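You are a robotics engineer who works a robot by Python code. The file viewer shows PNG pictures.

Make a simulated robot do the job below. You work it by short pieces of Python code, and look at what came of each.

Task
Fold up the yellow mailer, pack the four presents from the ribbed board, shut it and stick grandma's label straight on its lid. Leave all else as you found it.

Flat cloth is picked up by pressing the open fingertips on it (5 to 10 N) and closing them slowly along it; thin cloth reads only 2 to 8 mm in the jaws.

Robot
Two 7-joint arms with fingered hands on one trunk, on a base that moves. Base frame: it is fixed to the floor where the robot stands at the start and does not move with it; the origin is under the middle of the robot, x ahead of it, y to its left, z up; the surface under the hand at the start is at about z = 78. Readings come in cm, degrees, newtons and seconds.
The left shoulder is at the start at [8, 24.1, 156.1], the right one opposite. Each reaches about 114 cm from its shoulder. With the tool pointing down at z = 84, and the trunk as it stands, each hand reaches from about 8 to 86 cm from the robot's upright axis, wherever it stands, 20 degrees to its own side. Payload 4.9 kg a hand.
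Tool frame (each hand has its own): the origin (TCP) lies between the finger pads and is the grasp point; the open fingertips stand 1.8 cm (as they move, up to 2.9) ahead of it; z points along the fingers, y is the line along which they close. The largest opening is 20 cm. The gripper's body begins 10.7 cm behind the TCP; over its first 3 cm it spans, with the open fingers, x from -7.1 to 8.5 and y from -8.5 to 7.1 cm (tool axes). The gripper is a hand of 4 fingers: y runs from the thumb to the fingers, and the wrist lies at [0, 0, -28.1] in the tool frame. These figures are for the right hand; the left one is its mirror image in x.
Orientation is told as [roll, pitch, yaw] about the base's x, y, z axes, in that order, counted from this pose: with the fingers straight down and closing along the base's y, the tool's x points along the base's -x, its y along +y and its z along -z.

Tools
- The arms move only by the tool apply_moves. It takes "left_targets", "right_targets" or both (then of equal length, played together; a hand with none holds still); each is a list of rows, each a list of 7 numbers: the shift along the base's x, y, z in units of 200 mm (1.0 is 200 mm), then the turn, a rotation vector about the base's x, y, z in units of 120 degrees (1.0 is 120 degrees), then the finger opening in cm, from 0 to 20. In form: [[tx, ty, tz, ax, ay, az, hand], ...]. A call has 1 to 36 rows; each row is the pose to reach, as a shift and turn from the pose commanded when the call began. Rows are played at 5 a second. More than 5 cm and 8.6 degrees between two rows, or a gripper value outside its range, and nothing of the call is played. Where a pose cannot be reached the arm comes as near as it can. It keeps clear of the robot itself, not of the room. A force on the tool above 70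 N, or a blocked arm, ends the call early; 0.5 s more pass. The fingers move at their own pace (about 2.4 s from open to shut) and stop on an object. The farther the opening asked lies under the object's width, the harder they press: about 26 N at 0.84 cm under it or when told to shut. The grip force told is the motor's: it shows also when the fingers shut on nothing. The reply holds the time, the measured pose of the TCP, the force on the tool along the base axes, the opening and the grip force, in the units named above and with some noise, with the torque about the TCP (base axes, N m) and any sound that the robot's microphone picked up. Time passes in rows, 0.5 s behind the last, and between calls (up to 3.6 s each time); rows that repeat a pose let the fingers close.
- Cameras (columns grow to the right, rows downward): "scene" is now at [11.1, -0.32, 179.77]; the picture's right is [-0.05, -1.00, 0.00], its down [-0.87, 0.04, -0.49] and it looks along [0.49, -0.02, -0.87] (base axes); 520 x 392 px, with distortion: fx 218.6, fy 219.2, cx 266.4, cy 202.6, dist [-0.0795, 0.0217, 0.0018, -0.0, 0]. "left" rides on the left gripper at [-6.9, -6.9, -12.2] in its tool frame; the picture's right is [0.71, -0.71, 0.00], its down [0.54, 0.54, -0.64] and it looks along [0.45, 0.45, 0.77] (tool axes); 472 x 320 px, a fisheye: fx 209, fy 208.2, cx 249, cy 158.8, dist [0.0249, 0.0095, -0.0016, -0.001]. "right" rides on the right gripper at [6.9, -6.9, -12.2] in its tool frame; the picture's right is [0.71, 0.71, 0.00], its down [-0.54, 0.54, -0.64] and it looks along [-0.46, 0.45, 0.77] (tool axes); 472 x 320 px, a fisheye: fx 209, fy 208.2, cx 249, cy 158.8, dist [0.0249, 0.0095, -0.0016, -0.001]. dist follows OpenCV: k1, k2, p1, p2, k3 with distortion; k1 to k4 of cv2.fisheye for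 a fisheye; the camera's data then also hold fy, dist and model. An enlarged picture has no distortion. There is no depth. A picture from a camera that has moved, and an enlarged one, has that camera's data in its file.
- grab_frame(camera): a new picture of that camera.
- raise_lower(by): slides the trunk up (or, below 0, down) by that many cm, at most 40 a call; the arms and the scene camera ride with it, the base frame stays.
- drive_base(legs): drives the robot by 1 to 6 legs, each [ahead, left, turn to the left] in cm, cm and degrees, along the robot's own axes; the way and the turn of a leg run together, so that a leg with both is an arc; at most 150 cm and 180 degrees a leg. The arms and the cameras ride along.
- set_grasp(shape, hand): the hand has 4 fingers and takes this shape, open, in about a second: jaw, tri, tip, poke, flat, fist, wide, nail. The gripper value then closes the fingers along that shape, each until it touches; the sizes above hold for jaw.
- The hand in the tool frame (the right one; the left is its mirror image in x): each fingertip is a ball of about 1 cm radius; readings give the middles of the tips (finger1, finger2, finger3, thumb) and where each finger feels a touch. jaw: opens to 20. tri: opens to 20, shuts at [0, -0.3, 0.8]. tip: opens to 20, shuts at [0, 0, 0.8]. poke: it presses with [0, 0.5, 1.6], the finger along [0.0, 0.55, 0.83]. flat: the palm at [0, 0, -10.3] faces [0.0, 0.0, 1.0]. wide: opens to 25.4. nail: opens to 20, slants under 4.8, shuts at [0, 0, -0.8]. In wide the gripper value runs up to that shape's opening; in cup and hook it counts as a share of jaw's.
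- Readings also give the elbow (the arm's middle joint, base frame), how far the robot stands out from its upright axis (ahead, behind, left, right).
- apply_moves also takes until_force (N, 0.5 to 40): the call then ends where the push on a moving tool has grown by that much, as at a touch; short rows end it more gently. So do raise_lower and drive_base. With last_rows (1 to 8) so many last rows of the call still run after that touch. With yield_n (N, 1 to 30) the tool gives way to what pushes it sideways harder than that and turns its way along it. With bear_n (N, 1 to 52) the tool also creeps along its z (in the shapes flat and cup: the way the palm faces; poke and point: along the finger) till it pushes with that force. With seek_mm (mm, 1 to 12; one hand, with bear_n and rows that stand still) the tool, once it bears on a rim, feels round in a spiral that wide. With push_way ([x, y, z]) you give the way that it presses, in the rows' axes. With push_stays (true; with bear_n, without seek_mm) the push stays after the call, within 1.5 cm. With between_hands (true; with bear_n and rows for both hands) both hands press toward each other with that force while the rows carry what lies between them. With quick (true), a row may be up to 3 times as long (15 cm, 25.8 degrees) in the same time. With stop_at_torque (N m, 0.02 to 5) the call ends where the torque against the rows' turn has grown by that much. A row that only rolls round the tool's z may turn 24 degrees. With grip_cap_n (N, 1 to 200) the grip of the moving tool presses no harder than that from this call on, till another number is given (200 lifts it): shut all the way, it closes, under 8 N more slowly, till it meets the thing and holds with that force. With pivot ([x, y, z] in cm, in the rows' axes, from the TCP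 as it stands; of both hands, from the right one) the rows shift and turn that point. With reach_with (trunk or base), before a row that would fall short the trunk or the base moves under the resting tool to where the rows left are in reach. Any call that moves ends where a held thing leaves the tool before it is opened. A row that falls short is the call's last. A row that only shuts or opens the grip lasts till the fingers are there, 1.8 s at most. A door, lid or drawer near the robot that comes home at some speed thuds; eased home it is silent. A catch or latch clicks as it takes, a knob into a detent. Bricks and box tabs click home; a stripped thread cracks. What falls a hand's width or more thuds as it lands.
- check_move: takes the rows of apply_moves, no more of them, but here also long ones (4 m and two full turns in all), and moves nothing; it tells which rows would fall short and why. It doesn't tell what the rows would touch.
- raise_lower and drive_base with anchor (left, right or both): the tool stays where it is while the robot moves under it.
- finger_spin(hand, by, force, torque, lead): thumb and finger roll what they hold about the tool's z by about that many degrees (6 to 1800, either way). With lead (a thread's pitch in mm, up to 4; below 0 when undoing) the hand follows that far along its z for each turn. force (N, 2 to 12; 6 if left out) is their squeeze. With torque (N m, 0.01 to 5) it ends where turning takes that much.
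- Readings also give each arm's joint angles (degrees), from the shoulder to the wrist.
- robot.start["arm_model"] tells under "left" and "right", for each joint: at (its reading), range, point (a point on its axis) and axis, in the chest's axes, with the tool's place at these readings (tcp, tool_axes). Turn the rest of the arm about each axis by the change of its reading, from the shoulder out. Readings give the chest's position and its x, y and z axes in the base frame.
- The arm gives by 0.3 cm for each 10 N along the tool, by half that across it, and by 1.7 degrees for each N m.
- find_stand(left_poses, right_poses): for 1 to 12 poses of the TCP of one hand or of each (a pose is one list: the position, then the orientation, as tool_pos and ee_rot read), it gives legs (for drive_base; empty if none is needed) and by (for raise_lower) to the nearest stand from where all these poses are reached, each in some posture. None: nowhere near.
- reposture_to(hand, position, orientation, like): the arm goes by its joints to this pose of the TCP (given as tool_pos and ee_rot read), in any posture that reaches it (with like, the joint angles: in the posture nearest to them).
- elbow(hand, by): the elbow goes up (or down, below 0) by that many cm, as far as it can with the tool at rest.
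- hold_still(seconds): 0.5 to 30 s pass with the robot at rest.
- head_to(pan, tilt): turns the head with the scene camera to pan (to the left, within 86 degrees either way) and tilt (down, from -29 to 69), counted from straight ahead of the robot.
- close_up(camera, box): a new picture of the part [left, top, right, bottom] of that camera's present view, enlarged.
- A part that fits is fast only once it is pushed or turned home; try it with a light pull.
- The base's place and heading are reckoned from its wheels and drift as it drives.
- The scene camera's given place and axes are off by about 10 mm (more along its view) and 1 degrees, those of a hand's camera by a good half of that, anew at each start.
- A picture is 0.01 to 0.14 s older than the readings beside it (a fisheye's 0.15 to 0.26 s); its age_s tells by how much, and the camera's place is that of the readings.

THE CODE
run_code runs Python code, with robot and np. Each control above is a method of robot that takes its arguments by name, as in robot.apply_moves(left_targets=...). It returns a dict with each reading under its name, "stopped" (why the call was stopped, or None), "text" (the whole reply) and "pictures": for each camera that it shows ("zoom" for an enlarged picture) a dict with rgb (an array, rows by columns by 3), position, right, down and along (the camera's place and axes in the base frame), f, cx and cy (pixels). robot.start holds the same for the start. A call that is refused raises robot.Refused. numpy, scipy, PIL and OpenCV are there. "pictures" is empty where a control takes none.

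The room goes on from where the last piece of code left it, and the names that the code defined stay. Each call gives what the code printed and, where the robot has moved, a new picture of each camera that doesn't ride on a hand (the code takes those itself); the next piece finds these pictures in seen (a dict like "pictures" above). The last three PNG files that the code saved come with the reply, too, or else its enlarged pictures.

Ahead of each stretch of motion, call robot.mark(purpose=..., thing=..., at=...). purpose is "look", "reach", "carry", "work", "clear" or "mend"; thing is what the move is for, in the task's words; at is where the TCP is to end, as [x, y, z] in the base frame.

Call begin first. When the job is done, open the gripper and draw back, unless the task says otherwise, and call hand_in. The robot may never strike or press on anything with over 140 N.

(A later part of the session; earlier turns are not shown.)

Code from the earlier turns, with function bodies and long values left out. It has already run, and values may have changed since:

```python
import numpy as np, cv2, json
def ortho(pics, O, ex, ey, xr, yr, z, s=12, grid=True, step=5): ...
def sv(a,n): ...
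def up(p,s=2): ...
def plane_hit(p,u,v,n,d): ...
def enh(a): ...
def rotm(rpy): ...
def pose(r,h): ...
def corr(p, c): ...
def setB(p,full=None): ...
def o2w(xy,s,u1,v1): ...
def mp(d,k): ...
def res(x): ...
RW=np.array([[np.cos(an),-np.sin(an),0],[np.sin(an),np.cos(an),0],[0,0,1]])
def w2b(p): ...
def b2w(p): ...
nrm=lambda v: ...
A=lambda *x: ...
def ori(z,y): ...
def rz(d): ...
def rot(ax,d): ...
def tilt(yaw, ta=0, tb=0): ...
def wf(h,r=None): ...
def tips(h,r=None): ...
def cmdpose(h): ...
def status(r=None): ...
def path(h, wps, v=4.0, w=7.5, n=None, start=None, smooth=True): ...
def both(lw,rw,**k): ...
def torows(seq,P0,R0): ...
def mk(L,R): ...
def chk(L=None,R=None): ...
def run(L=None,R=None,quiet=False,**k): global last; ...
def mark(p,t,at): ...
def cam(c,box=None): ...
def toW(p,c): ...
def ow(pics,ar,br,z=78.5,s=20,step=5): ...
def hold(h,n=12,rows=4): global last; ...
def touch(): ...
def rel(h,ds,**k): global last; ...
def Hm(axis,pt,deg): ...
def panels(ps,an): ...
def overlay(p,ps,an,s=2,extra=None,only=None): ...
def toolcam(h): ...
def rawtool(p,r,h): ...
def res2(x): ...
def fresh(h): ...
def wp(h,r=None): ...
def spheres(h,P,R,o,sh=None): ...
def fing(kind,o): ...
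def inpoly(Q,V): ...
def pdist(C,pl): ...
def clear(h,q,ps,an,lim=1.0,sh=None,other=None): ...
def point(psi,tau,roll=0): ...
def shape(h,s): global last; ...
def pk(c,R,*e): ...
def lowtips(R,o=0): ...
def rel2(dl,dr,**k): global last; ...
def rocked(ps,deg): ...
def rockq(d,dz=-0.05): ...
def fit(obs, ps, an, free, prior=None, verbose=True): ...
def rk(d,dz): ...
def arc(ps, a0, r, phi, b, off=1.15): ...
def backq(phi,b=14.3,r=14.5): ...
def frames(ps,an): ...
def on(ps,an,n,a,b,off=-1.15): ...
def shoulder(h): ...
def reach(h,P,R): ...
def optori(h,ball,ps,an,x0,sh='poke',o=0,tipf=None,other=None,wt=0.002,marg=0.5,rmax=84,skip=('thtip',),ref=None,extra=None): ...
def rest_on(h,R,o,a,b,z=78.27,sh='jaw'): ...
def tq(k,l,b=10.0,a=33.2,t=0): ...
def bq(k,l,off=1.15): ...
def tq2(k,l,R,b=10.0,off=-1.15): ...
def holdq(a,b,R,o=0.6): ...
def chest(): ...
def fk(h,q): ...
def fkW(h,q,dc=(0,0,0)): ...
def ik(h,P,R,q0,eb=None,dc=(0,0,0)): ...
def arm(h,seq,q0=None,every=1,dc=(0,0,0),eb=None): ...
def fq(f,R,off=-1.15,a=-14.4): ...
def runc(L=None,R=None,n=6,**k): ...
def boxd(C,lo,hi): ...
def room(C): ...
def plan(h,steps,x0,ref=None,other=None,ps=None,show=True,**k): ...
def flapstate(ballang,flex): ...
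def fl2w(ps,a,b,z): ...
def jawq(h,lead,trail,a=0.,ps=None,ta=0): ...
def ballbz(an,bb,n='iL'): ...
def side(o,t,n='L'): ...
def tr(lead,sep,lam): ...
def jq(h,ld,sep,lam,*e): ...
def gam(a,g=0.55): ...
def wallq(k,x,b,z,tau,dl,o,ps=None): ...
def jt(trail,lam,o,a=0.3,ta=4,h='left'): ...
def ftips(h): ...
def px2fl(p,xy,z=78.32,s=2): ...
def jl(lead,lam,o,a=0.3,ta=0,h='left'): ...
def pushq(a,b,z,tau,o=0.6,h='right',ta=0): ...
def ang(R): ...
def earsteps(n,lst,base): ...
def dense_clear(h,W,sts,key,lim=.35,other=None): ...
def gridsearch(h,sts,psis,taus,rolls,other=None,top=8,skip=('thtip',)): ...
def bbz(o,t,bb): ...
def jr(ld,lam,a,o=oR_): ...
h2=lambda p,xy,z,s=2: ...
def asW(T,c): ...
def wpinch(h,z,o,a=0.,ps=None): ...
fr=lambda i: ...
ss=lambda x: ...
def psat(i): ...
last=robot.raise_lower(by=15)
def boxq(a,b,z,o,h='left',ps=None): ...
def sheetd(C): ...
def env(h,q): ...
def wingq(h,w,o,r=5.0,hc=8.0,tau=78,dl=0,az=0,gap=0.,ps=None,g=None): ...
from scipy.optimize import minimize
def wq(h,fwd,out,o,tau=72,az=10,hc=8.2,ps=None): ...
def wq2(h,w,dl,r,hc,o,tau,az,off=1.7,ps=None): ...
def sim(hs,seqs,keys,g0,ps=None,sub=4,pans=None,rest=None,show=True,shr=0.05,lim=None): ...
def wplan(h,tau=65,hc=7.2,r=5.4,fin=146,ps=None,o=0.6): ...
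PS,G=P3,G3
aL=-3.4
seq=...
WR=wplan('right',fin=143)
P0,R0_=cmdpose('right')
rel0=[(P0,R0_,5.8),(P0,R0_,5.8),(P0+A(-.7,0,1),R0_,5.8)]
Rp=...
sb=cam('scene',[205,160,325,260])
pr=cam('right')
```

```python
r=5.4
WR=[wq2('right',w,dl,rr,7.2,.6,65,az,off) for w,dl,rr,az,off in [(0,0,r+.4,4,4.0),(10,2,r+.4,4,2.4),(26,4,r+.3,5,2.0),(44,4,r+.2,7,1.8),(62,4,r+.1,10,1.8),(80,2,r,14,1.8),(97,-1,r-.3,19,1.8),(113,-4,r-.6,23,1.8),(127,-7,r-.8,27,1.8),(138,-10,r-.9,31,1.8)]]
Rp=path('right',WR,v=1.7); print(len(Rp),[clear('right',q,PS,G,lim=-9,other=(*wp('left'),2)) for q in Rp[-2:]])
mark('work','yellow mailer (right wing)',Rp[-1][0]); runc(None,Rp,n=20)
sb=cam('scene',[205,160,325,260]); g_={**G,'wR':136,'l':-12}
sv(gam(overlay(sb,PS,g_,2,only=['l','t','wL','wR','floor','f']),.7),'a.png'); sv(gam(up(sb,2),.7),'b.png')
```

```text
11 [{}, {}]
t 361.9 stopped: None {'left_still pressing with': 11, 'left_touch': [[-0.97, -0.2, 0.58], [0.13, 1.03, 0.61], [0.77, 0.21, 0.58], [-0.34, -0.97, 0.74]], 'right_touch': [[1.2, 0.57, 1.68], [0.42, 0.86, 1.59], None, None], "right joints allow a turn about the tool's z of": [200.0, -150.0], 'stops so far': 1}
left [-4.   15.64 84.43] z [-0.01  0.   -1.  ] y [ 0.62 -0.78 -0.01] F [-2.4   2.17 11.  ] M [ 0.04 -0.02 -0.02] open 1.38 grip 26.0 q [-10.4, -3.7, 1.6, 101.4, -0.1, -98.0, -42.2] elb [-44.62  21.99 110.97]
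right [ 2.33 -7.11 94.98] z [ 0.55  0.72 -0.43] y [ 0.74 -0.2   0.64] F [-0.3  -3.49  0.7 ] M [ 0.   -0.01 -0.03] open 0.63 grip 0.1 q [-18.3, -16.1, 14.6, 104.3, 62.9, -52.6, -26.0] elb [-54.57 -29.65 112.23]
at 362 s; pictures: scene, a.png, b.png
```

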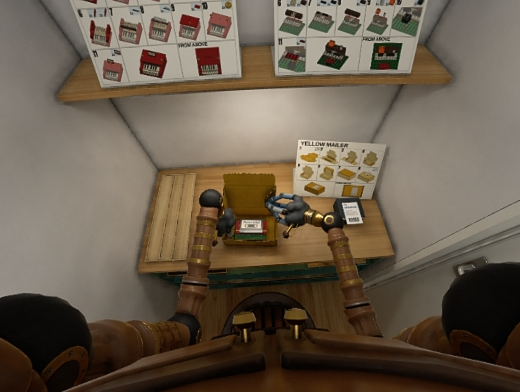

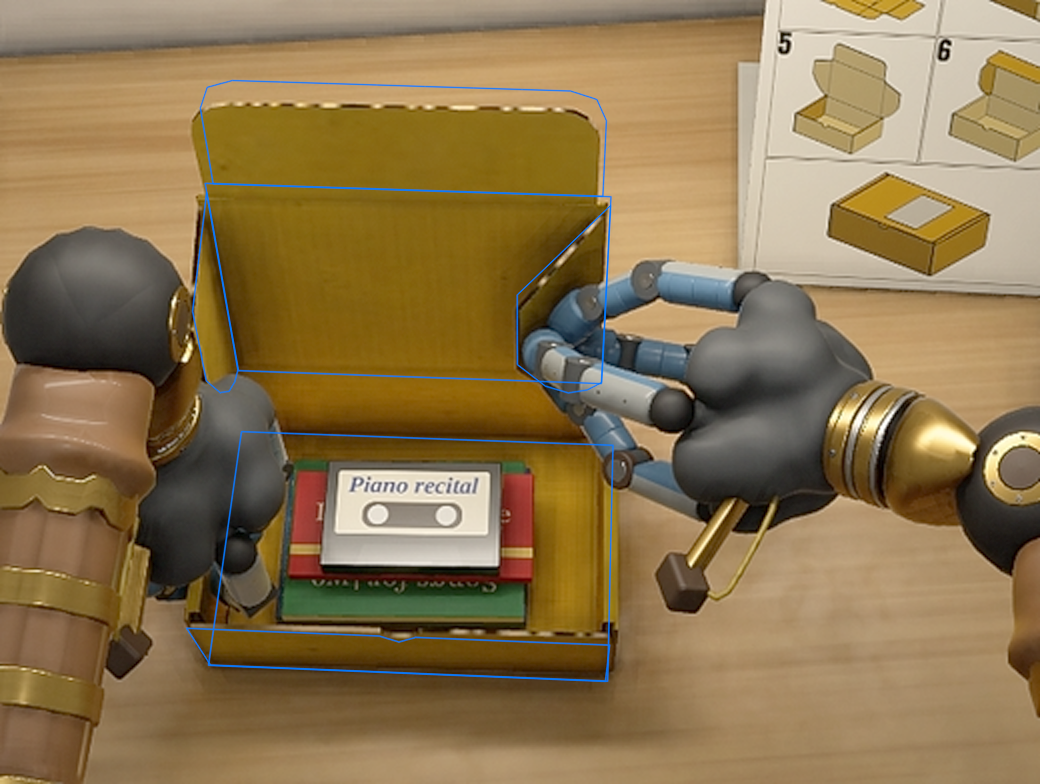

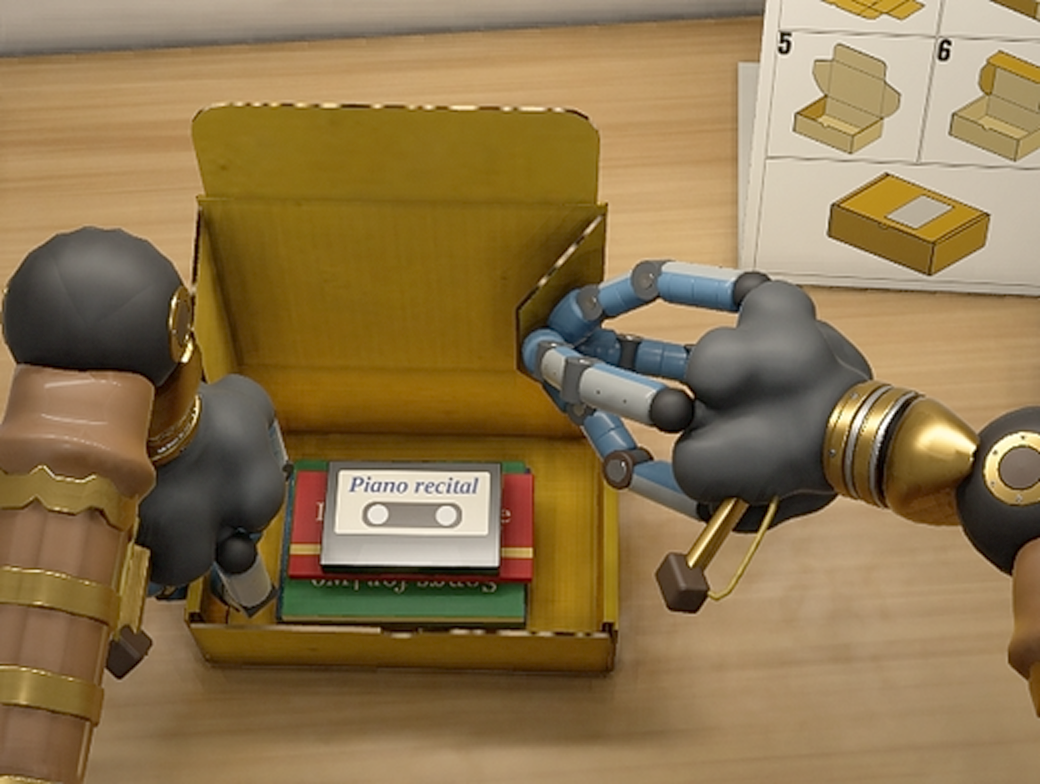

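```python
obs=[(sb,2,[('floor',1,(209,666)),('floor',0,(612,674)),('f',5,(188,628)),('f',1,(614,635)),('l',2,(198,198)),('l',1,(607,204)),('wR',5,(518,306)),('wR',4,(520,372)),('t',(3,4),(400,105))])]
P2,G2=fit(obs,PS,{**G,'wR':136,'l':-10},['a','b','yaw','l','wR','t'],prior=dict(t=3))
def tq(l,t,lean,o,b=-3.5,d=5.2,tb=8,back=0.,ps=None):
    ps=PS if ps is None else ps
    R=rz(ps[3])@rot([0,1,0],-lean)@rot([1,0,0],tb)@tilt(-45); Q=on(ps,{**G,'l':l,'t':t},'t',31.4+d,b,0)
    return (Q-(0.65+back)*R[:,2],R,o)
q=tq(-3,0,25,6); print(q[0],q[1][:,2])
for lean in(10,20,25,30,35):
    q=tq(-3,0,lean,6); print(lean,[ik('right',q[0],q[1],last['right_joint angles'],eb=e)[0].round() for e in(-26,)],clear('right',q,PS,{**G,'wR':90},lim=1,other=(*wp('left'),2)),clear('right',tq(-3,0,lean,2),PS,{**G,'wR':90},lim=0.3))
for l,t,lean in[(-10,30,32),(-18,55,40),(-25,80,48),(-31,102,56)]:
    q=tq(l,t,lean,.2); g={**G,'l':l,'t':t,'wR':90}; print(l,t,q[0].round(1),ik('right',q[0],q[1],last['right_joint angles'],eb=-26)[0].round(),clear('right',q,PS,g,lim=.5,other=(*wp('left'),2)))
```

```text
{'a': (-1.91, 0.1), 'b': (3.17, 0.1), 'yaw': (-5.42, 0.3), 'l': (-7.77, 0.5), 'wR': (133.78, 1.3), 't': (0.49, 1.8)} rms cm 0.06
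[  7.49  -1.51 107.33] [ 0.43  0.09 -0.9 ]
10 [array([   8.,   21.,  -39.,  107.,   15., -110.,   -3.])] {} {'t:f2tip': 0.1, 't:f3tip': 0.2, 't:thtip': 0.3}
20 [array([  11.,   16.,  -43.,  113.,    5., -104.,   -5.])] {} {'t:f2d': 0.1, 't:f2tip': 0.0, 't:f3tip': 0.2, 't:thtip': 0.1}
25 [array([ 14.,  13., -47., 115.,  -0., -99.,  -6.])] {} {'t:f1tip': 0.2, 't:f2d': -0.0, 't:f2tip': -0.0, 't:f3d': 0.2, 't:f3tip': 0.2, 't:thtip': 0.0}
30 [array([ 19.,  10., -53., 117.,  -5., -95.,  -7.])] {'t:f2d': 0.8, 't:f2tip': 0.9, 't:thtip': 1.0} {'t:f1tip': 0.2, 't:f2d': -0.2, 't:f2tip': -0.1, 't:f3d': 0.1, 't:f3tip': 0.1, 't:thtip': -0.1}
35 [array([ 27.,   7., -62., 118., -10., -90.,  -8.])] {'t:f2d': 0.7, 't:f2tip': 0.8, 't:thtip': 0.8} {'t:f1tip': 0.1, 't:f2d': -0.3, 't:f2tip': -0.2, 't:f3d': -0.0, 't:f3tip': 0.1, 't:thtip': -0.2}
-10 30 [  7.2  -1.5 106.8] [ 23.   8. -57. 117.  -7. -92.  -8.] {'t:f1d': 0.2, 't:f1tip': -0.4, 't:f2d': -0.1, 't:f2tip': -0.3, 't:f3d': 0.0, 't:f3tip': -0.3, 't:thd': 0.1, 't:thtip': -0.4}
-18 55 [  7.8  -1.5 105.4] [-10.   0. -23. 117. -17. -80. -12.] {'t:f1d': 0.2, 't:f1tip': -0.3, 't:f2d': 0.1, 't:f2tip': -0.3, 't:f3d': 0.1, 't:f3tip': -0.3, 't:thd': 0.1, 't:thtip': -0.4}
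-25 80 [  8.3  -1.6 103.5] [-51.  -4.  16. 115. -23. -69.  -7.] {'t:f1d': 0.1, 't:f1tip': -0.3, 't:f2d': 0.1, 't:f2tip': -0.3, 't:f3d': 0.1, 't:f3tip': -0.3, 't:thd': 0.1, 't:thtip': -0.3}
-31 102 [  8.9  -1.7 101.3] [-28.  -7.  -7. 110. -32. -56.  -2.] {'t:f1d': -0.0, 't:f1tip': -0.3, 't:f2d': 0.2, 't:f2tip': -0.4, 't:f3d': 0.1, 't:f3tip': -0.4, 't:thd': 0.0, 't:thtip': -0.3}
at 362 s; pictures: none, as the robot has not moved
```

```python
PS=(PS+P2)/2; PS[2]=78.25; G.update(wR=87,l=-3.5,t=0)
P0,R0_=cmdpose('right'); nn=frames(P2,G2)['wR'][:3,2]
hov=tq(-3.5,0,22,6.5,back=4.2)
Rp=path('right',[(P0-nn*1.6+A(-.6,-.8,0),R0_,.6),(fl2w(PS,2,-15.3,17.5),R0_,1.5),(fl2w(PS,1.5,-16,25),rz(PS[3]-15)@tilt(-45,8,45),3.5),(fl2w(PS,3.5,-10,32),rz(PS[3])@tilt(-45,22,22),5.5),hov],v=3.5)
for q in Rp: print(q[0].round(1),clear('right',q,PS,G,lim=.8,other=(*wp('left'),2)),env('right',q))
arm('right',Rp,every=3,eb=-28); print(chk(None,Rp)['text'][:60])
```

```text
[ 0.2 -9.3 95. ] {'wR:f1m': 0.4, 'wR:f1d': -0.3, 'wR:f1tip': -0.2, 'wR:f2d': -0.4, 'wR:f2tip': -0.9, 'wR:f3d': 0.6, 'wR:f3tip': -0.2, 'wR:thd': -1.0, 'wR:thtip': -0.9} (16.3, 'body')
[ -1.6 -12.1  95.7] {} (14.9, 'body')
[ -1.9 -12.5  97.1] {} (16.2, 'body')
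[ -2.1 -12.7  99.3] {} (18.7, 'body')
[ -2.2 -12.9 101.9] {} (19.9, 'f3m')
[ -2.2 -12.8 104. ] {} (20.0, 'f3m')
[ -1.8 -11.8 106.2] {} (20.0, 'f3m')
[ -1.1 -10.1 108.2] {} (19.7, 'f3m')
[ -0.2  -8.1 109.8] {} (19.3, 'f3m')
[  1.1  -6.3 110.5] {} (19.1, 'f3m')
[  3.3  -4.2 111. ] {} (18.3, 'f3m')
[  6.2  -1.9 111.2] {} (17.8, 'f3m')
   right 0 [ -9 -18  11 105  64 -57 -30] [-56 -28 112] 
   right 3 [ -8 -17  14 117  52 -73 -24] [-56 -28 112] 
   right 6 [-18 -10  16 128  33 -91 -18] [-50 -28 111] 
   right 9 [-114   -5   93  130   12 -101  -12] [-42 -28 112] 
   right 11 [-162  -18  127  118    7 -107   -2] [-30 -28 115] 
every row is in reach
right fingertips at the last pose, as
at 362 s; pictures: scene
```

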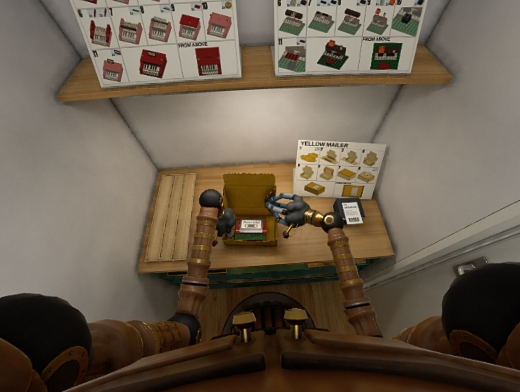

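```python
Rp=path('right',[(P0-nn*1.3+A(-.5,-.7,0),R0_,.6,1.6),(fl2w(PS,2,-15.3,17.5),R0_,1.5,2.2),(fl2w(PS,1.5,-16,25),rz(PS[3]-15)@tilt(-45,8,45),3.5),(fl2w(PS,3.5,-10,32),rz(PS[3])@tilt(-45,22,22),5.5),hov],v=3.5)
mark('reach','yellow mailer (tuck flap)',tq(-3.5,0,22,0)[0]); runc(None,Rp,n=20)
sb=cam('scene',[205,160,325,260]); pr=cam('right'); pl=cam('left')
sv(gam(overlay(sb,PS,G,2,only=['l','t','wL','wR','floor','f']),.7),'a.png'); sv(gam(np.vstack([overlay(pr,PS,G,2,only=['l','t','wR','wL','oR','f']),overlay(pl,PS,G,2,only=['l','t','wR','wL','oR','f'])]),.7),'b.png')
```

```text
t 365.7 stopped: None {'left_still pressing with': 11, 'left_touch': [[-1.03, -0.21, 0.64], [0.17, 1.01, 0.56], [0.83, 0.2, 0.57], [-0.38, -0.87, 0.66]], "right joints allow a turn about the tool's z of": [200.0, -160.0], 'stops so far': 1}
left [-4.   15.66 84.44] z [-0.  0. -1.] y [ 0.62 -0.78 -0.  ] F [-0.62  0.59 10.9 ] M [-0.06 -0.02  0.  ] open 1.38 grip 26.2 q [-10.3, -3.9, 1.7, 101.7, 0.0, -97.9, -42.3] elb [-45.24  22.29 111.06]
right [  6.3   -1.85 111.18] z [ 0.39  0.11 -0.91] y [0.68 0.63 0.36] F [ 0.72  0.57 -0.6 ] M [0.02 0.01 0.01] open 6.48 grip 0.1 q [-37.8, 11.6, 11.6, 119.7, -6.8, -107.4, -18.9] elb [-36.17 -18.65 113.28]
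at 366 s; pictures: scene, a.png, b.png
```

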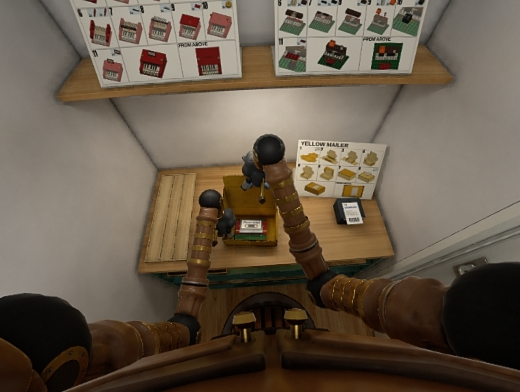

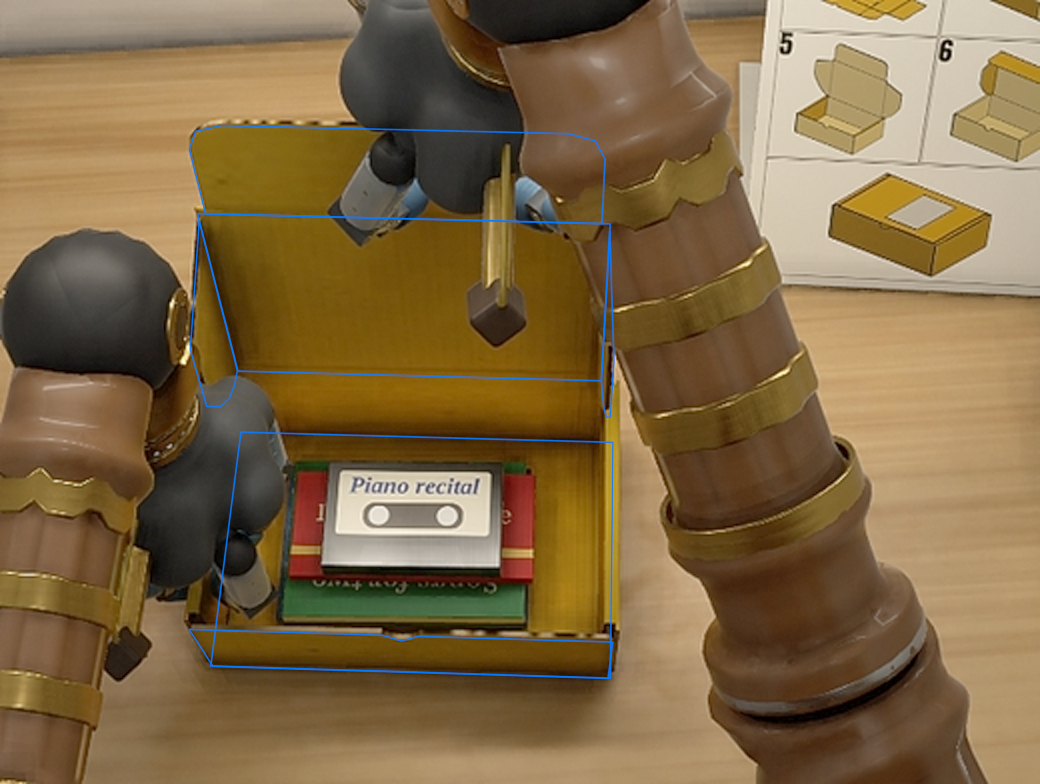

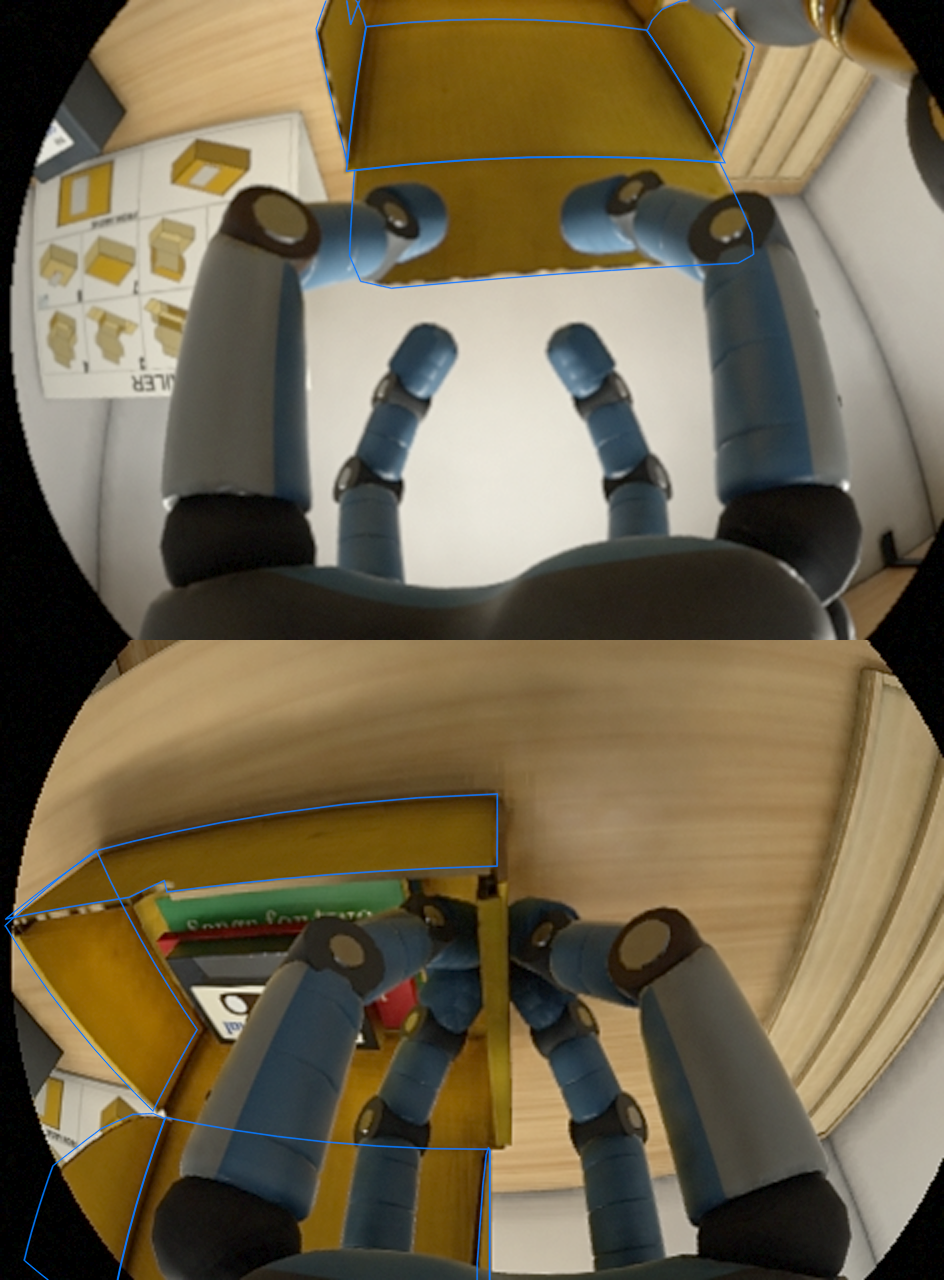

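```python
G.update(l=-4,wR=89,wL=91); PS[0]+=.1
q=tq(-4,0,22,6,d=5.0)
run(None,[tq(-4,0,22,6.3,d=5.0,back=2),q,(q[0],q[1],3),(q[0],q[1],0),(q[0],q[1],0)])
pr=cam('right'); pl=cam('left'); sb=cam('scene',[205,160,325,260])
print((np.c_[tips('right'),np.ones(4)]@np.linalg.inv(frames(PS,G)['t']).T)[:,:3].round(1))
sv(gam(overlay(sb,PS,G,2,only=['l','t','wL','wR','floor','f']),.7),'a.png'); sv(gam(overlay(pr,PS,G,2,only=['l','t','wR','wL','oR','f']),.7),'b.png')
```

```text
t 368.8 stopped: None {'left_mean force': [-1.03, 1.25, 10.75], 'left_still pressing with': 11, 'left_touch': [[-0.95, -0.16, 0.6], [0.22, 1.0, 0.62], [0.79, 0.27, 0.59], [-0.44, -0.9, 0.63]], 'right_mean force': [-0.59, 0.29, -0.1], 'right_touch': [[0.78, 0.1, 1.26], [-0.05, 0.82, 0.48], [-0.77, -0.11, 0.47], [-0.22, -0.84, 0.95]], "right joints allow a turn about the tool's z of": [230.0, -160.0], 'stops so far': 1}
left [-3.94 15.64 84.47] z [-0.  0. -1.] y [ 0.62 -0.78 -0.  ] F [-1.34  0.01 11.7 ] M [ 0.01 -0.02  0.  ] open 1.38 grip 25.9 q [-10.3, -3.9, 1.7, 101.7, 0.1, -97.9, -42.2] elb [-44.95  22.21 111.28]
right [  8.08  -1.25 106.99] z [ 0.38  0.1  -0.92] y [0.7  0.63 0.35] F [-2.63  1.05  0.3 ] M [0.07 0.36 0.06] open 1.13 grip 26.4 q [-37.3, 11.1, 11.6, 113.8, -6.3, -101.7, -18.1] elb [-35.91 -18.79 112.87]
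[[36.  -2.9  0.6]
 [37.  -2.8 -1. ]
 [36.7 -4.3 -1. ]
 [36.  -4.3  0.5]]
at 369 s; pictures: scene, a.png, b.png
```

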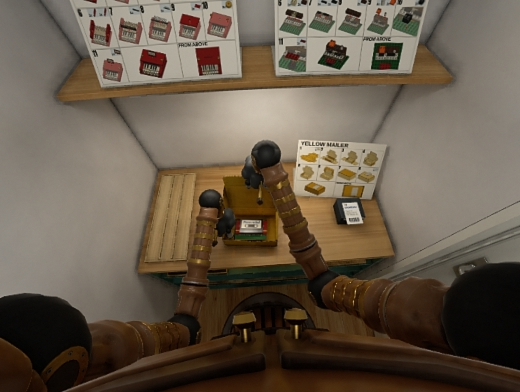

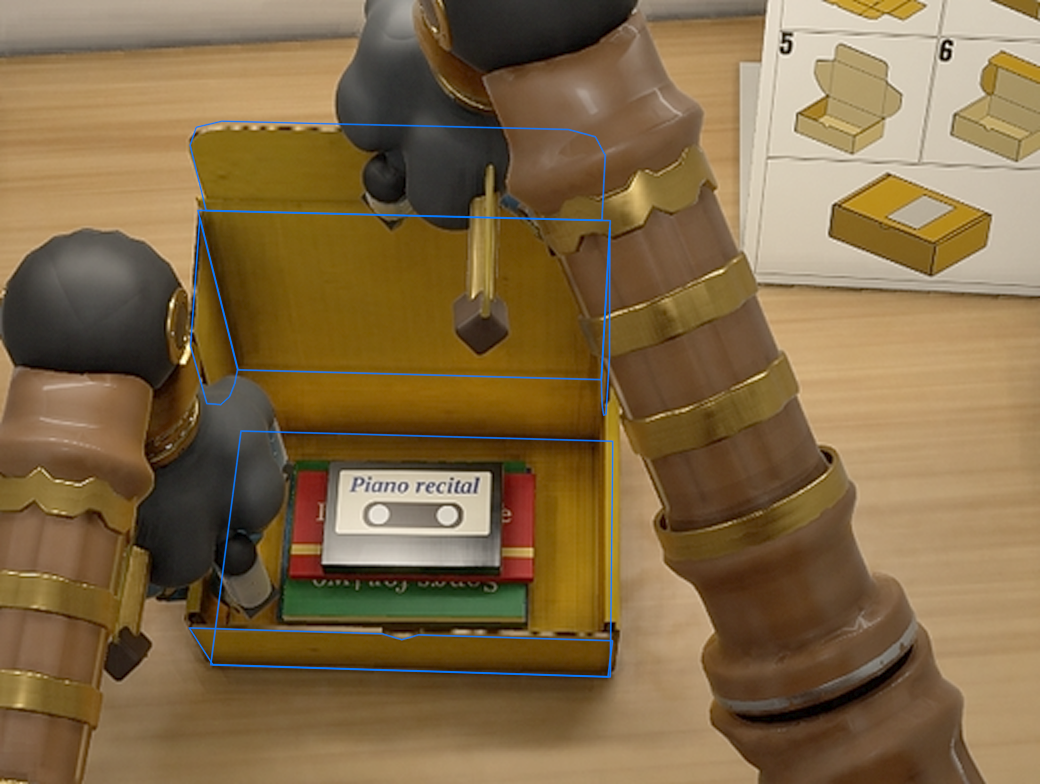

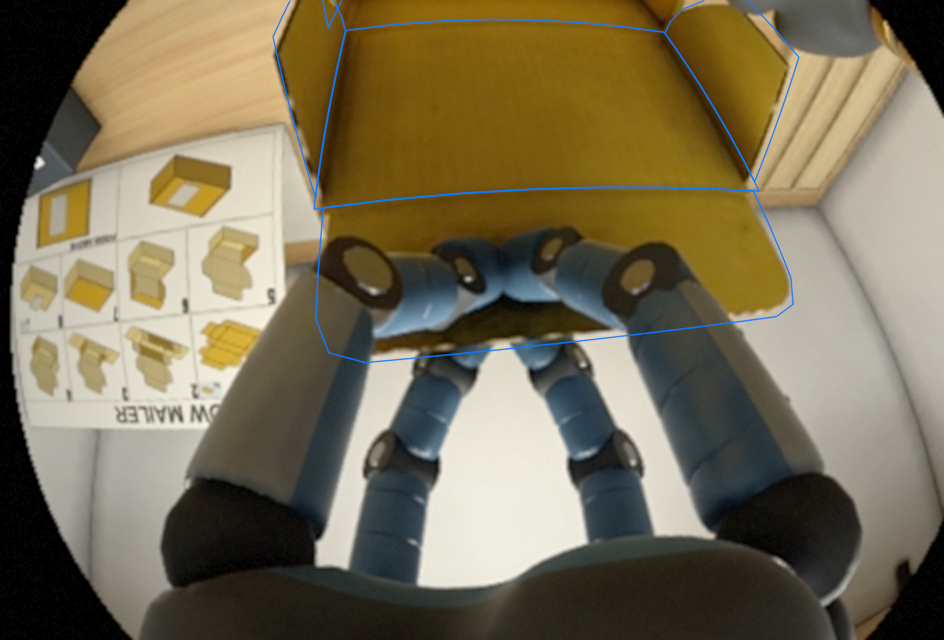

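```python
TS=[(-12,32,33),(-19,56,46),(-26,80,57),(-33,102,65)]
Rp=path('right',[tq(l,t,ln,0,d=5.0) for l,t,ln in TS],v=1.2,w=5)
print(len(Rp)); arm('right',Rp,every=3,eb=-22); print(clear('right',Rp[-1],PS,{**G,'l':-33,'t':102},lim=.0,other=(*wp('left'),2)))
mark('work','yellow mailer (tuck flap)',Rp[-1][0])
h_=len(Rp)//2
run(None,Rp[:h_],quiet=True); print(wf('right',last),np.array(last['right_moment'])@RW,last['right_opening'])
if np.linalg.norm(wf('right',last))<16: run(None,Rp[h_:])
pr=cam('right'); sb=cam('scene',[205,145,325,245]); g_={**G,'l':-33,'t':102}
sv(gam(overlay(sb,PS,g_,2,only=['l','t','wL','wR','floor','f']),.7),'a.png'); sv(gam(overlay(pr,PS,g_,2,only=['l','t','wR','wL','oR','f']),.7),'b.png')
```

```text
10
   right 0 [-16   9 -12 115  -6 -97 -14] [-37 -22 113] 
   right 3 [-96   2  65 117 -16 -80 -15] [-43 -22 111] 
   right 6 [ 14  -8 -44 115 -28 -59 -13] [-50 -22 111] 
   right 9 [ 10 -12 -39 107 -43 -40  -2] [-52 -22 112] 
{'t:f1tip': -0.4, 't:f2tip': -0.4, 't:f3tip': -0.4, 't:thtip': -0.4}
[-2.5   1.01  3.1 ] [0.08 0.31 0.03] 1.13
t 371.9 stopped: None {'left_still pressing with': 11, 'left_touch': [[-1.03, -0.21, 0.6], [0.15, 1.0, 0.56], [0.87, 0.21, 0.58], [-0.42, -0.94, 0.69]], 'right_touch': [[0.49, -0.13, 0.59], [0.08, 0.61, 0.6], [-0.59, -0.14, 0.58], [-0.12, -0.62, 0.47]], "right joints allow a turn about the tool's z of": [160.0, -190.0], 'stops so far': 1}
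left [-3.9  15.63 84.46] z [-0.  0. -1.] y [ 0.62 -0.78 -0.  ] F [-0.26  1.43  9.8 ] M [ 0.   -0.03  0.03] open 1.38 grip 26.4 q [-10.3, -3.7, 1.7, 101.5, 0.1, -97.8, -42.3] elb [-44.71  22.54 111.01]
right [  9.79  -1.37 101.29] z [ 0.91  0.03 -0.41] y [0.28 0.67 0.68] F [-0.42 -1.87  5.2 ] M [ 0.05 -0.13  0.  ] open 1.14 grip 25.6 q [-42.2, -9.1, 3.7, 106.7, -46.3, -47.0, 10.8] elb [-48.42 -28.09 111.32]
at 372 s; pictures: scene, a.png, b.png
```

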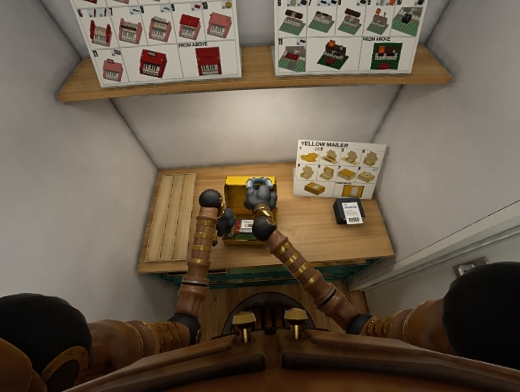

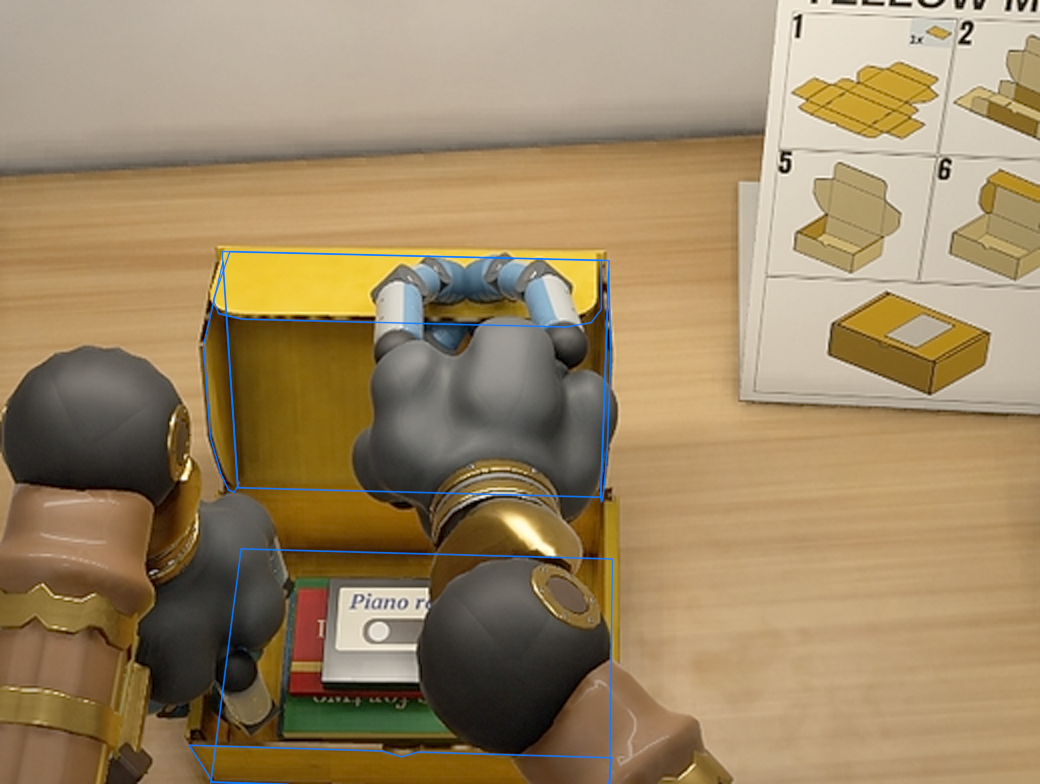

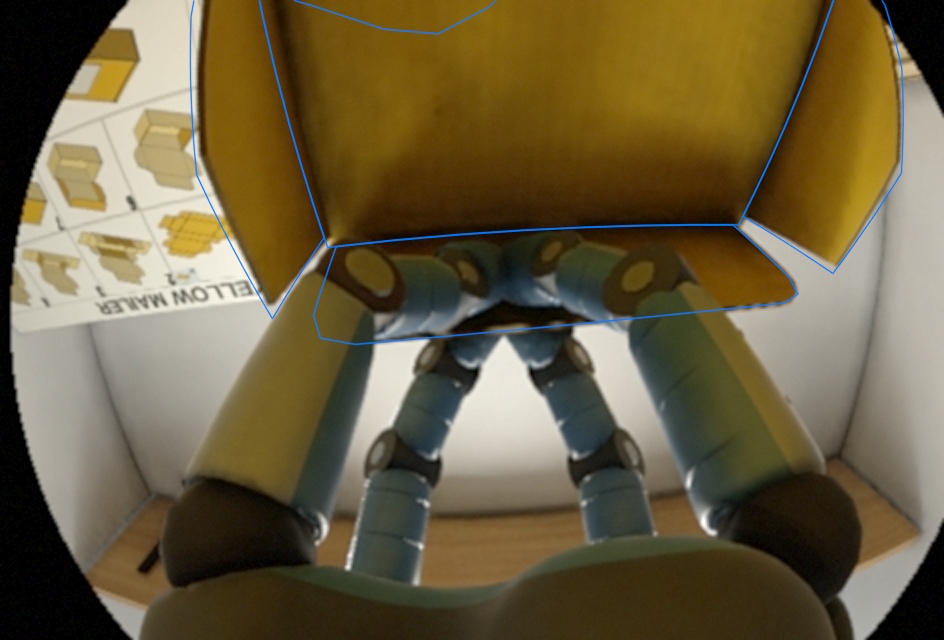

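```python
from scipy.optimize import brentq
PS[3]=-5.4
def gph(phi,t,**k): return {**G,'l':180-G['k']-phi,'t':t,**k}
def cg(phi,t,y,lam=None,s=8.,b=0.,ps=None,off=.97):
    ps=PS if ps is None else ps; g=gph(phi,t); F=on(ps,g,'t',31.4+y,b,-off); Ry=rz(ps[3]); Mi=np.linalg.inv(frames(ps,g)['l'])
    rear=lambda L:F+Ry@A(np.cos(np.radians(L)),0,np.sin(np.radians(L)))*s
    if lam is None: lam=brentq(lambda L:(Mi@np.r_[rear(L),1])[2]+.97,-phi-5,-phi+88)
    R=Ry@tilt(-45,lam); loc=(Mi@np.r_[rear(lam),1])
    cg.info=(round(lam,1),'x',round(31.4-loc[0],1),'gap',round(-loc[2]-.97,1))
    return ((F+rear(lam))/2-.85*R[:,2],R,2*(s/2**.5-1))
CS=[(97,57,5,15),(80,63,5,12),(65,69,5,10),(52,75,5,7),(44,82,5,None),(39,93,4.8,None),(34,103,4.5,None),(27,104,4.2,None),(19,103,4.0,None)]
seq=[]
for c in CS:
    q=cg(*c); seq.append(q); g=gph(*c[:2]); tip=(on(PS,g,'t',38.6,0,0)-PS[:3])@rz(PS[3])
    print(c,cg.info,q[0].round(1),'tip',tip.round(1),ik('right',q[0],q[1],last['right_joint angles'],eb=-22)[0].round()[5],clear('right',q,PS,g,lim=.3))
gs,rest=sim(['right'],[seq],['l','t'],gph(97,57),rest=dict(l=-4.4,t=57),sub=8,show=False)
for g in gs: print(round(92.6-g['l']),round(g['t']),((on(PS,g,'t',38.6,0,0)-PS[:3])@rz(PS[3])).round(1))
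```

```text
(97, 57, 5, 15) (15, 'x', np.float64(-6.5), 'gap', np.float64(2.8)) [  8.7   2.2 107.3] tip [ 4.7 -0.  27.9] -111.0 {'t:f1d': 0.1, 't:f1tip': -0.1, 't:thd': 0.1, 't:thtip': -0.1}
(80, 63, 5, 12) (12, 'x', np.float64(-3.4), 'gap', np.float64(3.0)) [  3.    2.7 105.5] tip [-1.2  0.  25.3] -114.0 {'t:f1tip': -0.1, 't:thtip': -0.1}
(65, 69, 5, 10) (10, 'x', np.float64(-0.6), 'gap', np.float64(2.4)) [ -1.3   3.1 102.3] tip [-5.3 -0.  21.4] -113.0 {'t:f1tip': -0.1, 't:thtip': -0.1}
(52, 75, 5, 7) (7, 'x', np.float64(1.9), 'gap', np.float64(1.3)) [-4.1  3.4 98.6] tip [-7.8 -0.  17.3] -111.0 {'t:f1tip': -0.1, 't:thtip': -0.1}
(44, 82, 5, None) (2.3, 'x', np.float64(3.9), 'gap', np.float64(0.0)) [-5.2  3.5 95.6] tip [-8.4  0.  14.3] -110.0 {'l:f2tip': -0.1, 'l:f3tip': -0.1, 't:f1tip': -0.1, 't:thtip': -0.1}
(39, 93, 4.8, None) (7.6, 'x', np.float64(4.8), 'gap', np.float64(-0.0)) [-5.3  3.5 94. ] tip [-7.8  0.  11.9] -104.0 {'l:f2tip': -0.1, 'l:f3tip': -0.1, 't:f1tip': -0.1, 't:thtip': -0.1}
(34, 103, 4.5, None) (10.2, 'x', np.float64(5.8), 'gap', np.float64(-0.0)) [-5.   3.5 92.5] tip [-7.   0.   9.9] -100.0 {'l:f2tip': -0.1, 'l:f3tip': -0.1, 't:f1tip': -0.1, 't:thtip': -0.1}
(27, 104, 4.2, None) (14.3, 'x', np.float64(6.1), 'gap', np.float64(0.0)) [-5.5  3.5 91.2] tip [-7.  0.  8.] -95.0 {'l:f2tip': -0.1, 'l:f3tip': -0.1, 't:f1tip': -0.1, 't:thtip': -0.1}
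(19, 103, 4.0, None) (20.5, 'x', np.float64(6.1), 'gap', np.float64(0.0)) [-6.   3.6 89.6] tip [-7.   0.   5.8] -87.0 {'l:f2tip': -0.1, 'l:f3tip': -0.1, 't:f1tip': -0.1, 't:thtip': -0.1}
97 57 [ 4.7  0.  27.9]
97 57 [ 4.7  0.  27.9]
76 58 [-2.1 -0.  25.2]
58 43 [-6.9  0.  22.8]
44 10 [-8.6  0.  22.8]
39 -7 [-8.5 -0.  22.9]
34 -22 [-8.3  0.  22.7]
27 -29 [-9.4  0.  21. ]
19 -31 [-10.7   0.   18.7]
at 372 s; pictures: none, as the robot has not moved
```

```python
def sim2(seq,phi0,t0,rest_phi,rest_t,mu=.3,ky=(.28,.26),el=45,n=60,show=True,grav=.035):
    # planar: front and rear ball against lid and tuck, regularised friction
    H=(on(PS,G,'l',16,0,0)-PS[:3])@rz(PS[3]); H=H[[0,2]]
    def balls(q):
        c=((q[0]+.85*q[1][:,2]-PS[:3])@rz(PS[3]))[[0,2]]; z=(q[1][:,2]@rz(PS[3]))[[0,2]]; z=z/np.linalg.norm(z); u=A(-z[1],z[0]); hs=(1+q[2]/2)/2**.5
        return np.array([c-u*hs,c+u*hs])
    def geo(x):
        p,t=np.radians(x); dl=A(-np.cos(p),np.sin(p)); dt=A(-np.cos(p-t),np.sin(p-t)); C=H+15.4*dl; return [(H,dl,15.4),(C,dt,7.2)]
    def con(x,B):
        o=[]
        for b in B:
            for (P,d,L) in geo(x):
                s=(b-P)@d; sc=np.clip(s,0,L); nv=A(d[1],-d[0]); h=(b-P)@nv
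                o.append((s,(h if 0<s<L and h>-.6 else np.linalg.norm(b-P-sc*d))))
        return np.array(o)
    x=A(phi0,t0); r=[rest_phi,rest_t]; Bp=balls(seq[0]); prev=con(x,Bp); N=np.zeros(4); out=[]
    for i in range(len(seq)):
        B0,B1=balls(seq[max(i-1,0)]),balls(seq[i])
        for f in (np.arange(n)+1)/n if i else [1]:
            B=B0+(B1-B0)*f
            def E(y):
                e=grav*np.sin(np.radians(y[0]))
                for v,rr,k in zip(y,r,ky): d=abs(v-rr); e+=k*np.radians(d*d/(2*el) if d<el else d-el/2)
                c=con(y,B); e+=(0.5*100*np.maximum(.97-c[:,1],0)**2).sum()*.01
                e+=(mu*N*np.sqrt((c[:,0]-prev[:,0])**2+1e-5)).sum()*.01
                return e*100
            x=minimize(E,x,method='Nelder-Mead',options=dict(xatol=.005,fatol=1e-7,initial_simplex=[x,x+A(.2,0),x+A(0,.3)])).x
            prev=con(x,B); N=.5*N+.5*100*np.maximum(.97-prev[:,1],0)
            r=[np.clip(rr,v-el,v+el) for v,rr in zip(x,r)]
        C,dt,_=geo(x)[1]; out.append(x.copy())
        if show: print(i,'phi %.0f t %.0f'%tuple(x),'tip',(C+7.2*dt).round(1),'N front-lid,front-tuck,rear-lid,rear-tuck',N.round(1),'y %.1f'%prev[1,0])
    return out
for mu in(.3,.1):
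    print('mu',mu); sim2(seq,97,57,97,57,mu=mu)
```

```text
mu 0.3
0 phi 97 t 57 tip [ 4.7 27.9] N front-lid,front-tuck,rear-lid,rear-tuck [0. 0. 0. 0.] y 5.0
1 phi 80 t 63 tip [-1.2 25.3] N front-lid,front-tuck,rear-lid,rear-tuck [0.  0.6 0.  0. ] y 5.0
2 phi 65 t 69 tip [-5.3 21.5] N front-lid,front-tuck,rear-lid,rear-tuck [0.  1.3 0.  0. ] y 5.0
3 phi 53 t 76 tip [-7.6 17.4] N front-lid,front-tuck,rear-lid,rear-tuck [0. 2. 0. 0.] y 5.1
4 phi 44 t 82 tip [-8.4 14.3] N front-lid,front-tuck,rear-lid,rear-tuck [0.  3.  1.6 0. ] y 5.0
5 phi 39 t 93 tip [-7.9 11.9] N front-lid,front-tuck,rear-lid,rear-tuck [0.  4.4 1.7 0. ] y 4.8
6 phi 34 t 102 tip [-7.1 10. ] N front-lid,front-tuck,rear-lid,rear-tuck [0.  5.9 4.2 0. ] y 4.6
7 phi 27 t 103 tip [-7.1  8.1] N front-lid,front-tuck,rear-lid,rear-tuck [0.  6.4 5.  0. ] y 4.3
8 phi 19 t 102 tip [-7.1  5.9] N front-lid,front-tuck,rear-lid,rear-tuck [0.  6.5 4.4 0. ] y 4.1
mu 0.1
0 phi 97 t 57 tip [ 4.7 27.9] N front-lid,front-tuck,rear-lid,rear-tuck [0. 0. 0. 0.] y 5.0
1 phi 80 t 64 tip [-1.1 25.2] N front-lid,front-tuck,rear-lid,rear-tuck [0.  0.7 0.  0. ] y 5.1
2 phi 66 t 71 tip [-5.1 21.4] N front-lid,front-tuck,rear-lid,rear-tuck [0.  1.5 0.  0. ] y 5.3
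3 phi 57 t 83 tip [-6.5 17.8] N front-lid,front-tuck,rear-lid,rear-tuck [0.  2.3 0.  0. ] y 6.3
4 phi 44 t 82 tip [-8.4 14.3] N front-lid,front-tuck,rear-lid,rear-tuck [0.  2.9 0.8 0. ] y 5.0
5 phi 39 t 93 tip [-7.9 11.9] N front-lid,front-tuck,rear-lid,rear-tuck [0.  4.3 1.  0. ] y 4.8
6 phi 34 t 102 tip [-7.1 10. ] N front-lid,front-tuck,rear-lid,rear-tuck [0.  5.8 2.6 0. ] y 4.6
7 phi 27 t 103 tip [-7.1  8. ] N front-lid,front-tuck,rear-lid,rear-tuck [0.  6.2 3.1 0. ] y 4.3
8 phi 19 t 102 tip [-7.1  5.9] N front-lid,front-tuck,rear-lid,rear-tuck [0.  6.3 2.8 0. ] y 4.1
at 372 s; pictures: none, as the robot has not moved
```

```python
def fq(a,z,lam,o,b=0.,ps=None):   # right hand given by its front pair
    ps=PS if ps is None else ps; Ry=rz(ps[3]); R=Ry@tilt(-45,lam); hs=(1+o/2)/2**.5
    return (fl2w(ps,a,b,z)+Ry@A(np.cos(np.radians(lam)),0,np.sin(np.radians(lam)))*hs-.85*R[:,2],R,o)
def blk(gap,b=1.5,z=5.0,o=14,lean=8,ps=None):
    ps=PS if ps is None else ps; R=rz(ps[3])@tilt(-225,0,-lean); hs=(1+o/2)/2**.5
    return (fl2w(ps,8.35+.92+gap+hs,b,z)-.85*R[:,2],R,o)
P0,R0_=cmdpose('left')
l0=[(P0+A(0,0,.2),R0_,4.6),(P0+A(0,0,.3),R0_,4.6),(P0+A(.2,0,1.5),R0_,4.6)]
Lp=l0+path('left',[(fl2w(PS,-3,12.5,11),rz(PS[3])@tilt(-135),5),(fl2w(PS,-2,22,12),rz(PS[3])@tilt(-160,0,-3),8),(fl2w(PS,9,24.5,12),rz(PS[3])@tilt(-195,0,-6),11),(fl2w(PS,18.5,21,9),rz(PS[3])@tilt(-225,0,-8),14)],v=4,start=l0[-1])
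r0=[(*cmdpose('right'),0.)]*4
r1=path('right',[tq(-20,82,58,0,d=5.0),tq(-8,64,52,0,d=5.0)],v=1.8)
qo=(r1[-1][0],r1[-1][1],5.)
r2=[qo]+path('right',[fq(1.6,25.8,48,9.3,-3),fq(1.9,29,38,9.3,-2),fq(4.2,30.8,27,9.3,-1),fq(6.8,30.0,20,9.3,0)],v=2.8,start=qo)
Rp=r0+r1+r2; N=max(len(Lp),len(Rp)); Lp+= [Lp[-1]]*(N-len(Lp)); Rp+=[Rp[-1]]*(N-len(Rp))
for i in range(N):
    j=np.clip((i-3)/len(r1),0,1); g={**G,'l':-33+25*j,'t':102-38*j} if i<4+len(r1) else {**G,'l':-5,'t':57}
    print(i,Lp[i][0].round(1),{k:v for k,v in clear('left',Lp[i],PS,g,lim=.5,other=Rp[i]).items()},Rp[i][0].round(1),clear('right',Rp[i],PS,g,lim=.6) if i>=4+len(r1) else '')
arm('left',Lp,every=4,eb=25); arm('right',Rp,every=3,eb=-24); print(chk(Lp,Rp)['text'][:80])
```

```text
0 [-3.9 15.5 84.4] {'f:f1m': 0.3} [  9.8  -1.5 101. ] 
1 [-3.9 15.5 84.5] {'f:f1m': 0.3} [  9.8  -1.5 101. ] 
2 [-3.7 15.5 85.7] {} [  9.8  -1.5 101. ] 
3 [-3.7 16.  89.3] {} [  9.8  -1.5 101. ] 
4 [-3.4 18.5 89.8] {} [  8.6  -1.4 102.2] 
5 [-2.9 22.3 90.1] {} [  7.3  -1.3 103.2] 
6 [-2.1 25.  90.2] {} [  5.9  -1.1 104.1] 
7 [-0.9 25.7 90.2] {} [  4.4  -1.  104.8] 
8 [ 1.3 26.1 90.2] {} [  4.4  -1.  104.8] {}
9 [ 4.  26.5 90.2] {} [  2.5  -0.7 105.7] {}
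10 [ 6.9 26.7 90.2] {} [  1.5  -0.3 106.9] {}
11 [ 9.4 26.7 90.2] {} [  1.6   0.2 108.6] {}
12 [11.7 26.4 90. ] {} [  2.4   0.8 110.4] {}
13 [14.  25.4 89.3] {} [  4.    1.2 111.4] {}
14 [16.3 24.  88.3] {} [  6.    1.7 111.5] {}
15 [18.5 22.4 87.2] {} [  8.3   2.2 110.4] {}
   left 0 [-61  -5  48 101   4 -98 -38] [-44  25 111] 
   left 4 [ -62   -4   55  107    5 -105  -50] [-44  25 111] 
   left 8 [-141   -5  146  101    7 -105  -91] [-39  25 112] 
   left 12 [-171  -18  177   82    7 -101 -123] [-29  25 115] 
   left 15 [-172  -27  174   64   11  -92 -142] [-22  25 118] 
   right 0 [ -5 -10 -28 106 -46 -42   4] [-51 -24 111] 
   right 3 [ -5 -10 -28 106 -46 -42   4] [-51 -24 111] 
   right 6 [ -4 -11 -29 117 -31 -58  -9] [-52 -24 111] 
   right 9 [ -7 -10 -31 121 -33 -70  -8] [-52 -24 111] 
   right 12 [ 12   6 -57 122 -23 -99  -4] [-39 -24 112] 
   right 15 [   3   25  -44  108    3 -112    3] [-25 -24 117] 
every row is in reach
left fingertips at the last pose, as now bent (base frame)
at 372 s; pictures: scene
```

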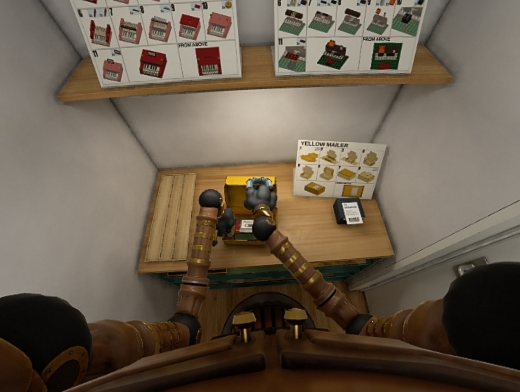

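```python
Rp=r0+r1+[qo]+r2; N=len(Rp); Lp=Lp+[Lp[-1]]*(N-len(Lp))
mark('reach','yellow mailer (lid and back wall)',Rp[-1][0]); runc(Lp,Rp,n=20)
sb=cam('scene',[205,145,325,260]); pr=cam('right'); pl=cam('left'); g_={**G,'l':-5,'t':57}
sv(gam(overlay(sb,PS,g_,2,only=['l','t','wL','wR','floor','f']),.7),'a.png'); sv(gam(np.vstack([overlay(pr,PS,g_,2,only=['l','t','wR','wL','f']),overlay(pl,PS,g_,2,only=['l','t','wL','k','oL'])]),.7),'b.png')
```

```text
t 376.6 stopped: None {"left joints allow a turn about the tool's z of": [30.0, -340.0], "right joints allow a turn about the tool's z of": [220.0, -250.0], 'stops so far': 1}
left [18.32 22.61 86.94] z [-0.02 -0.13 -0.99] y [-0.77 -0.63  0.1 ] F [0.32 0.27 0.1 ] M [0.03 0.03 0.02] open 13.94 grip 0.1 q [1.8, 25.9, 3.5, 66.2, 6.1, -93.2, -144.4] elb [-22.81  23.4  117.78]
right [  8.27   2.34 110.23] z [ 0.33 -0.03 -0.94] y [0.73 0.64 0.23] F [ 0.8 -0.5  0.2] M [ 0.01 -0.   -0.03] open 9.3 grip 0.0 q [-40.2, 18.9, 8.4, 108.7, -15.2, -110.7, -16.0] elb [-32.19 -14.62 115.02]
at 377 s; pictures: scene, a.png, b.png
```

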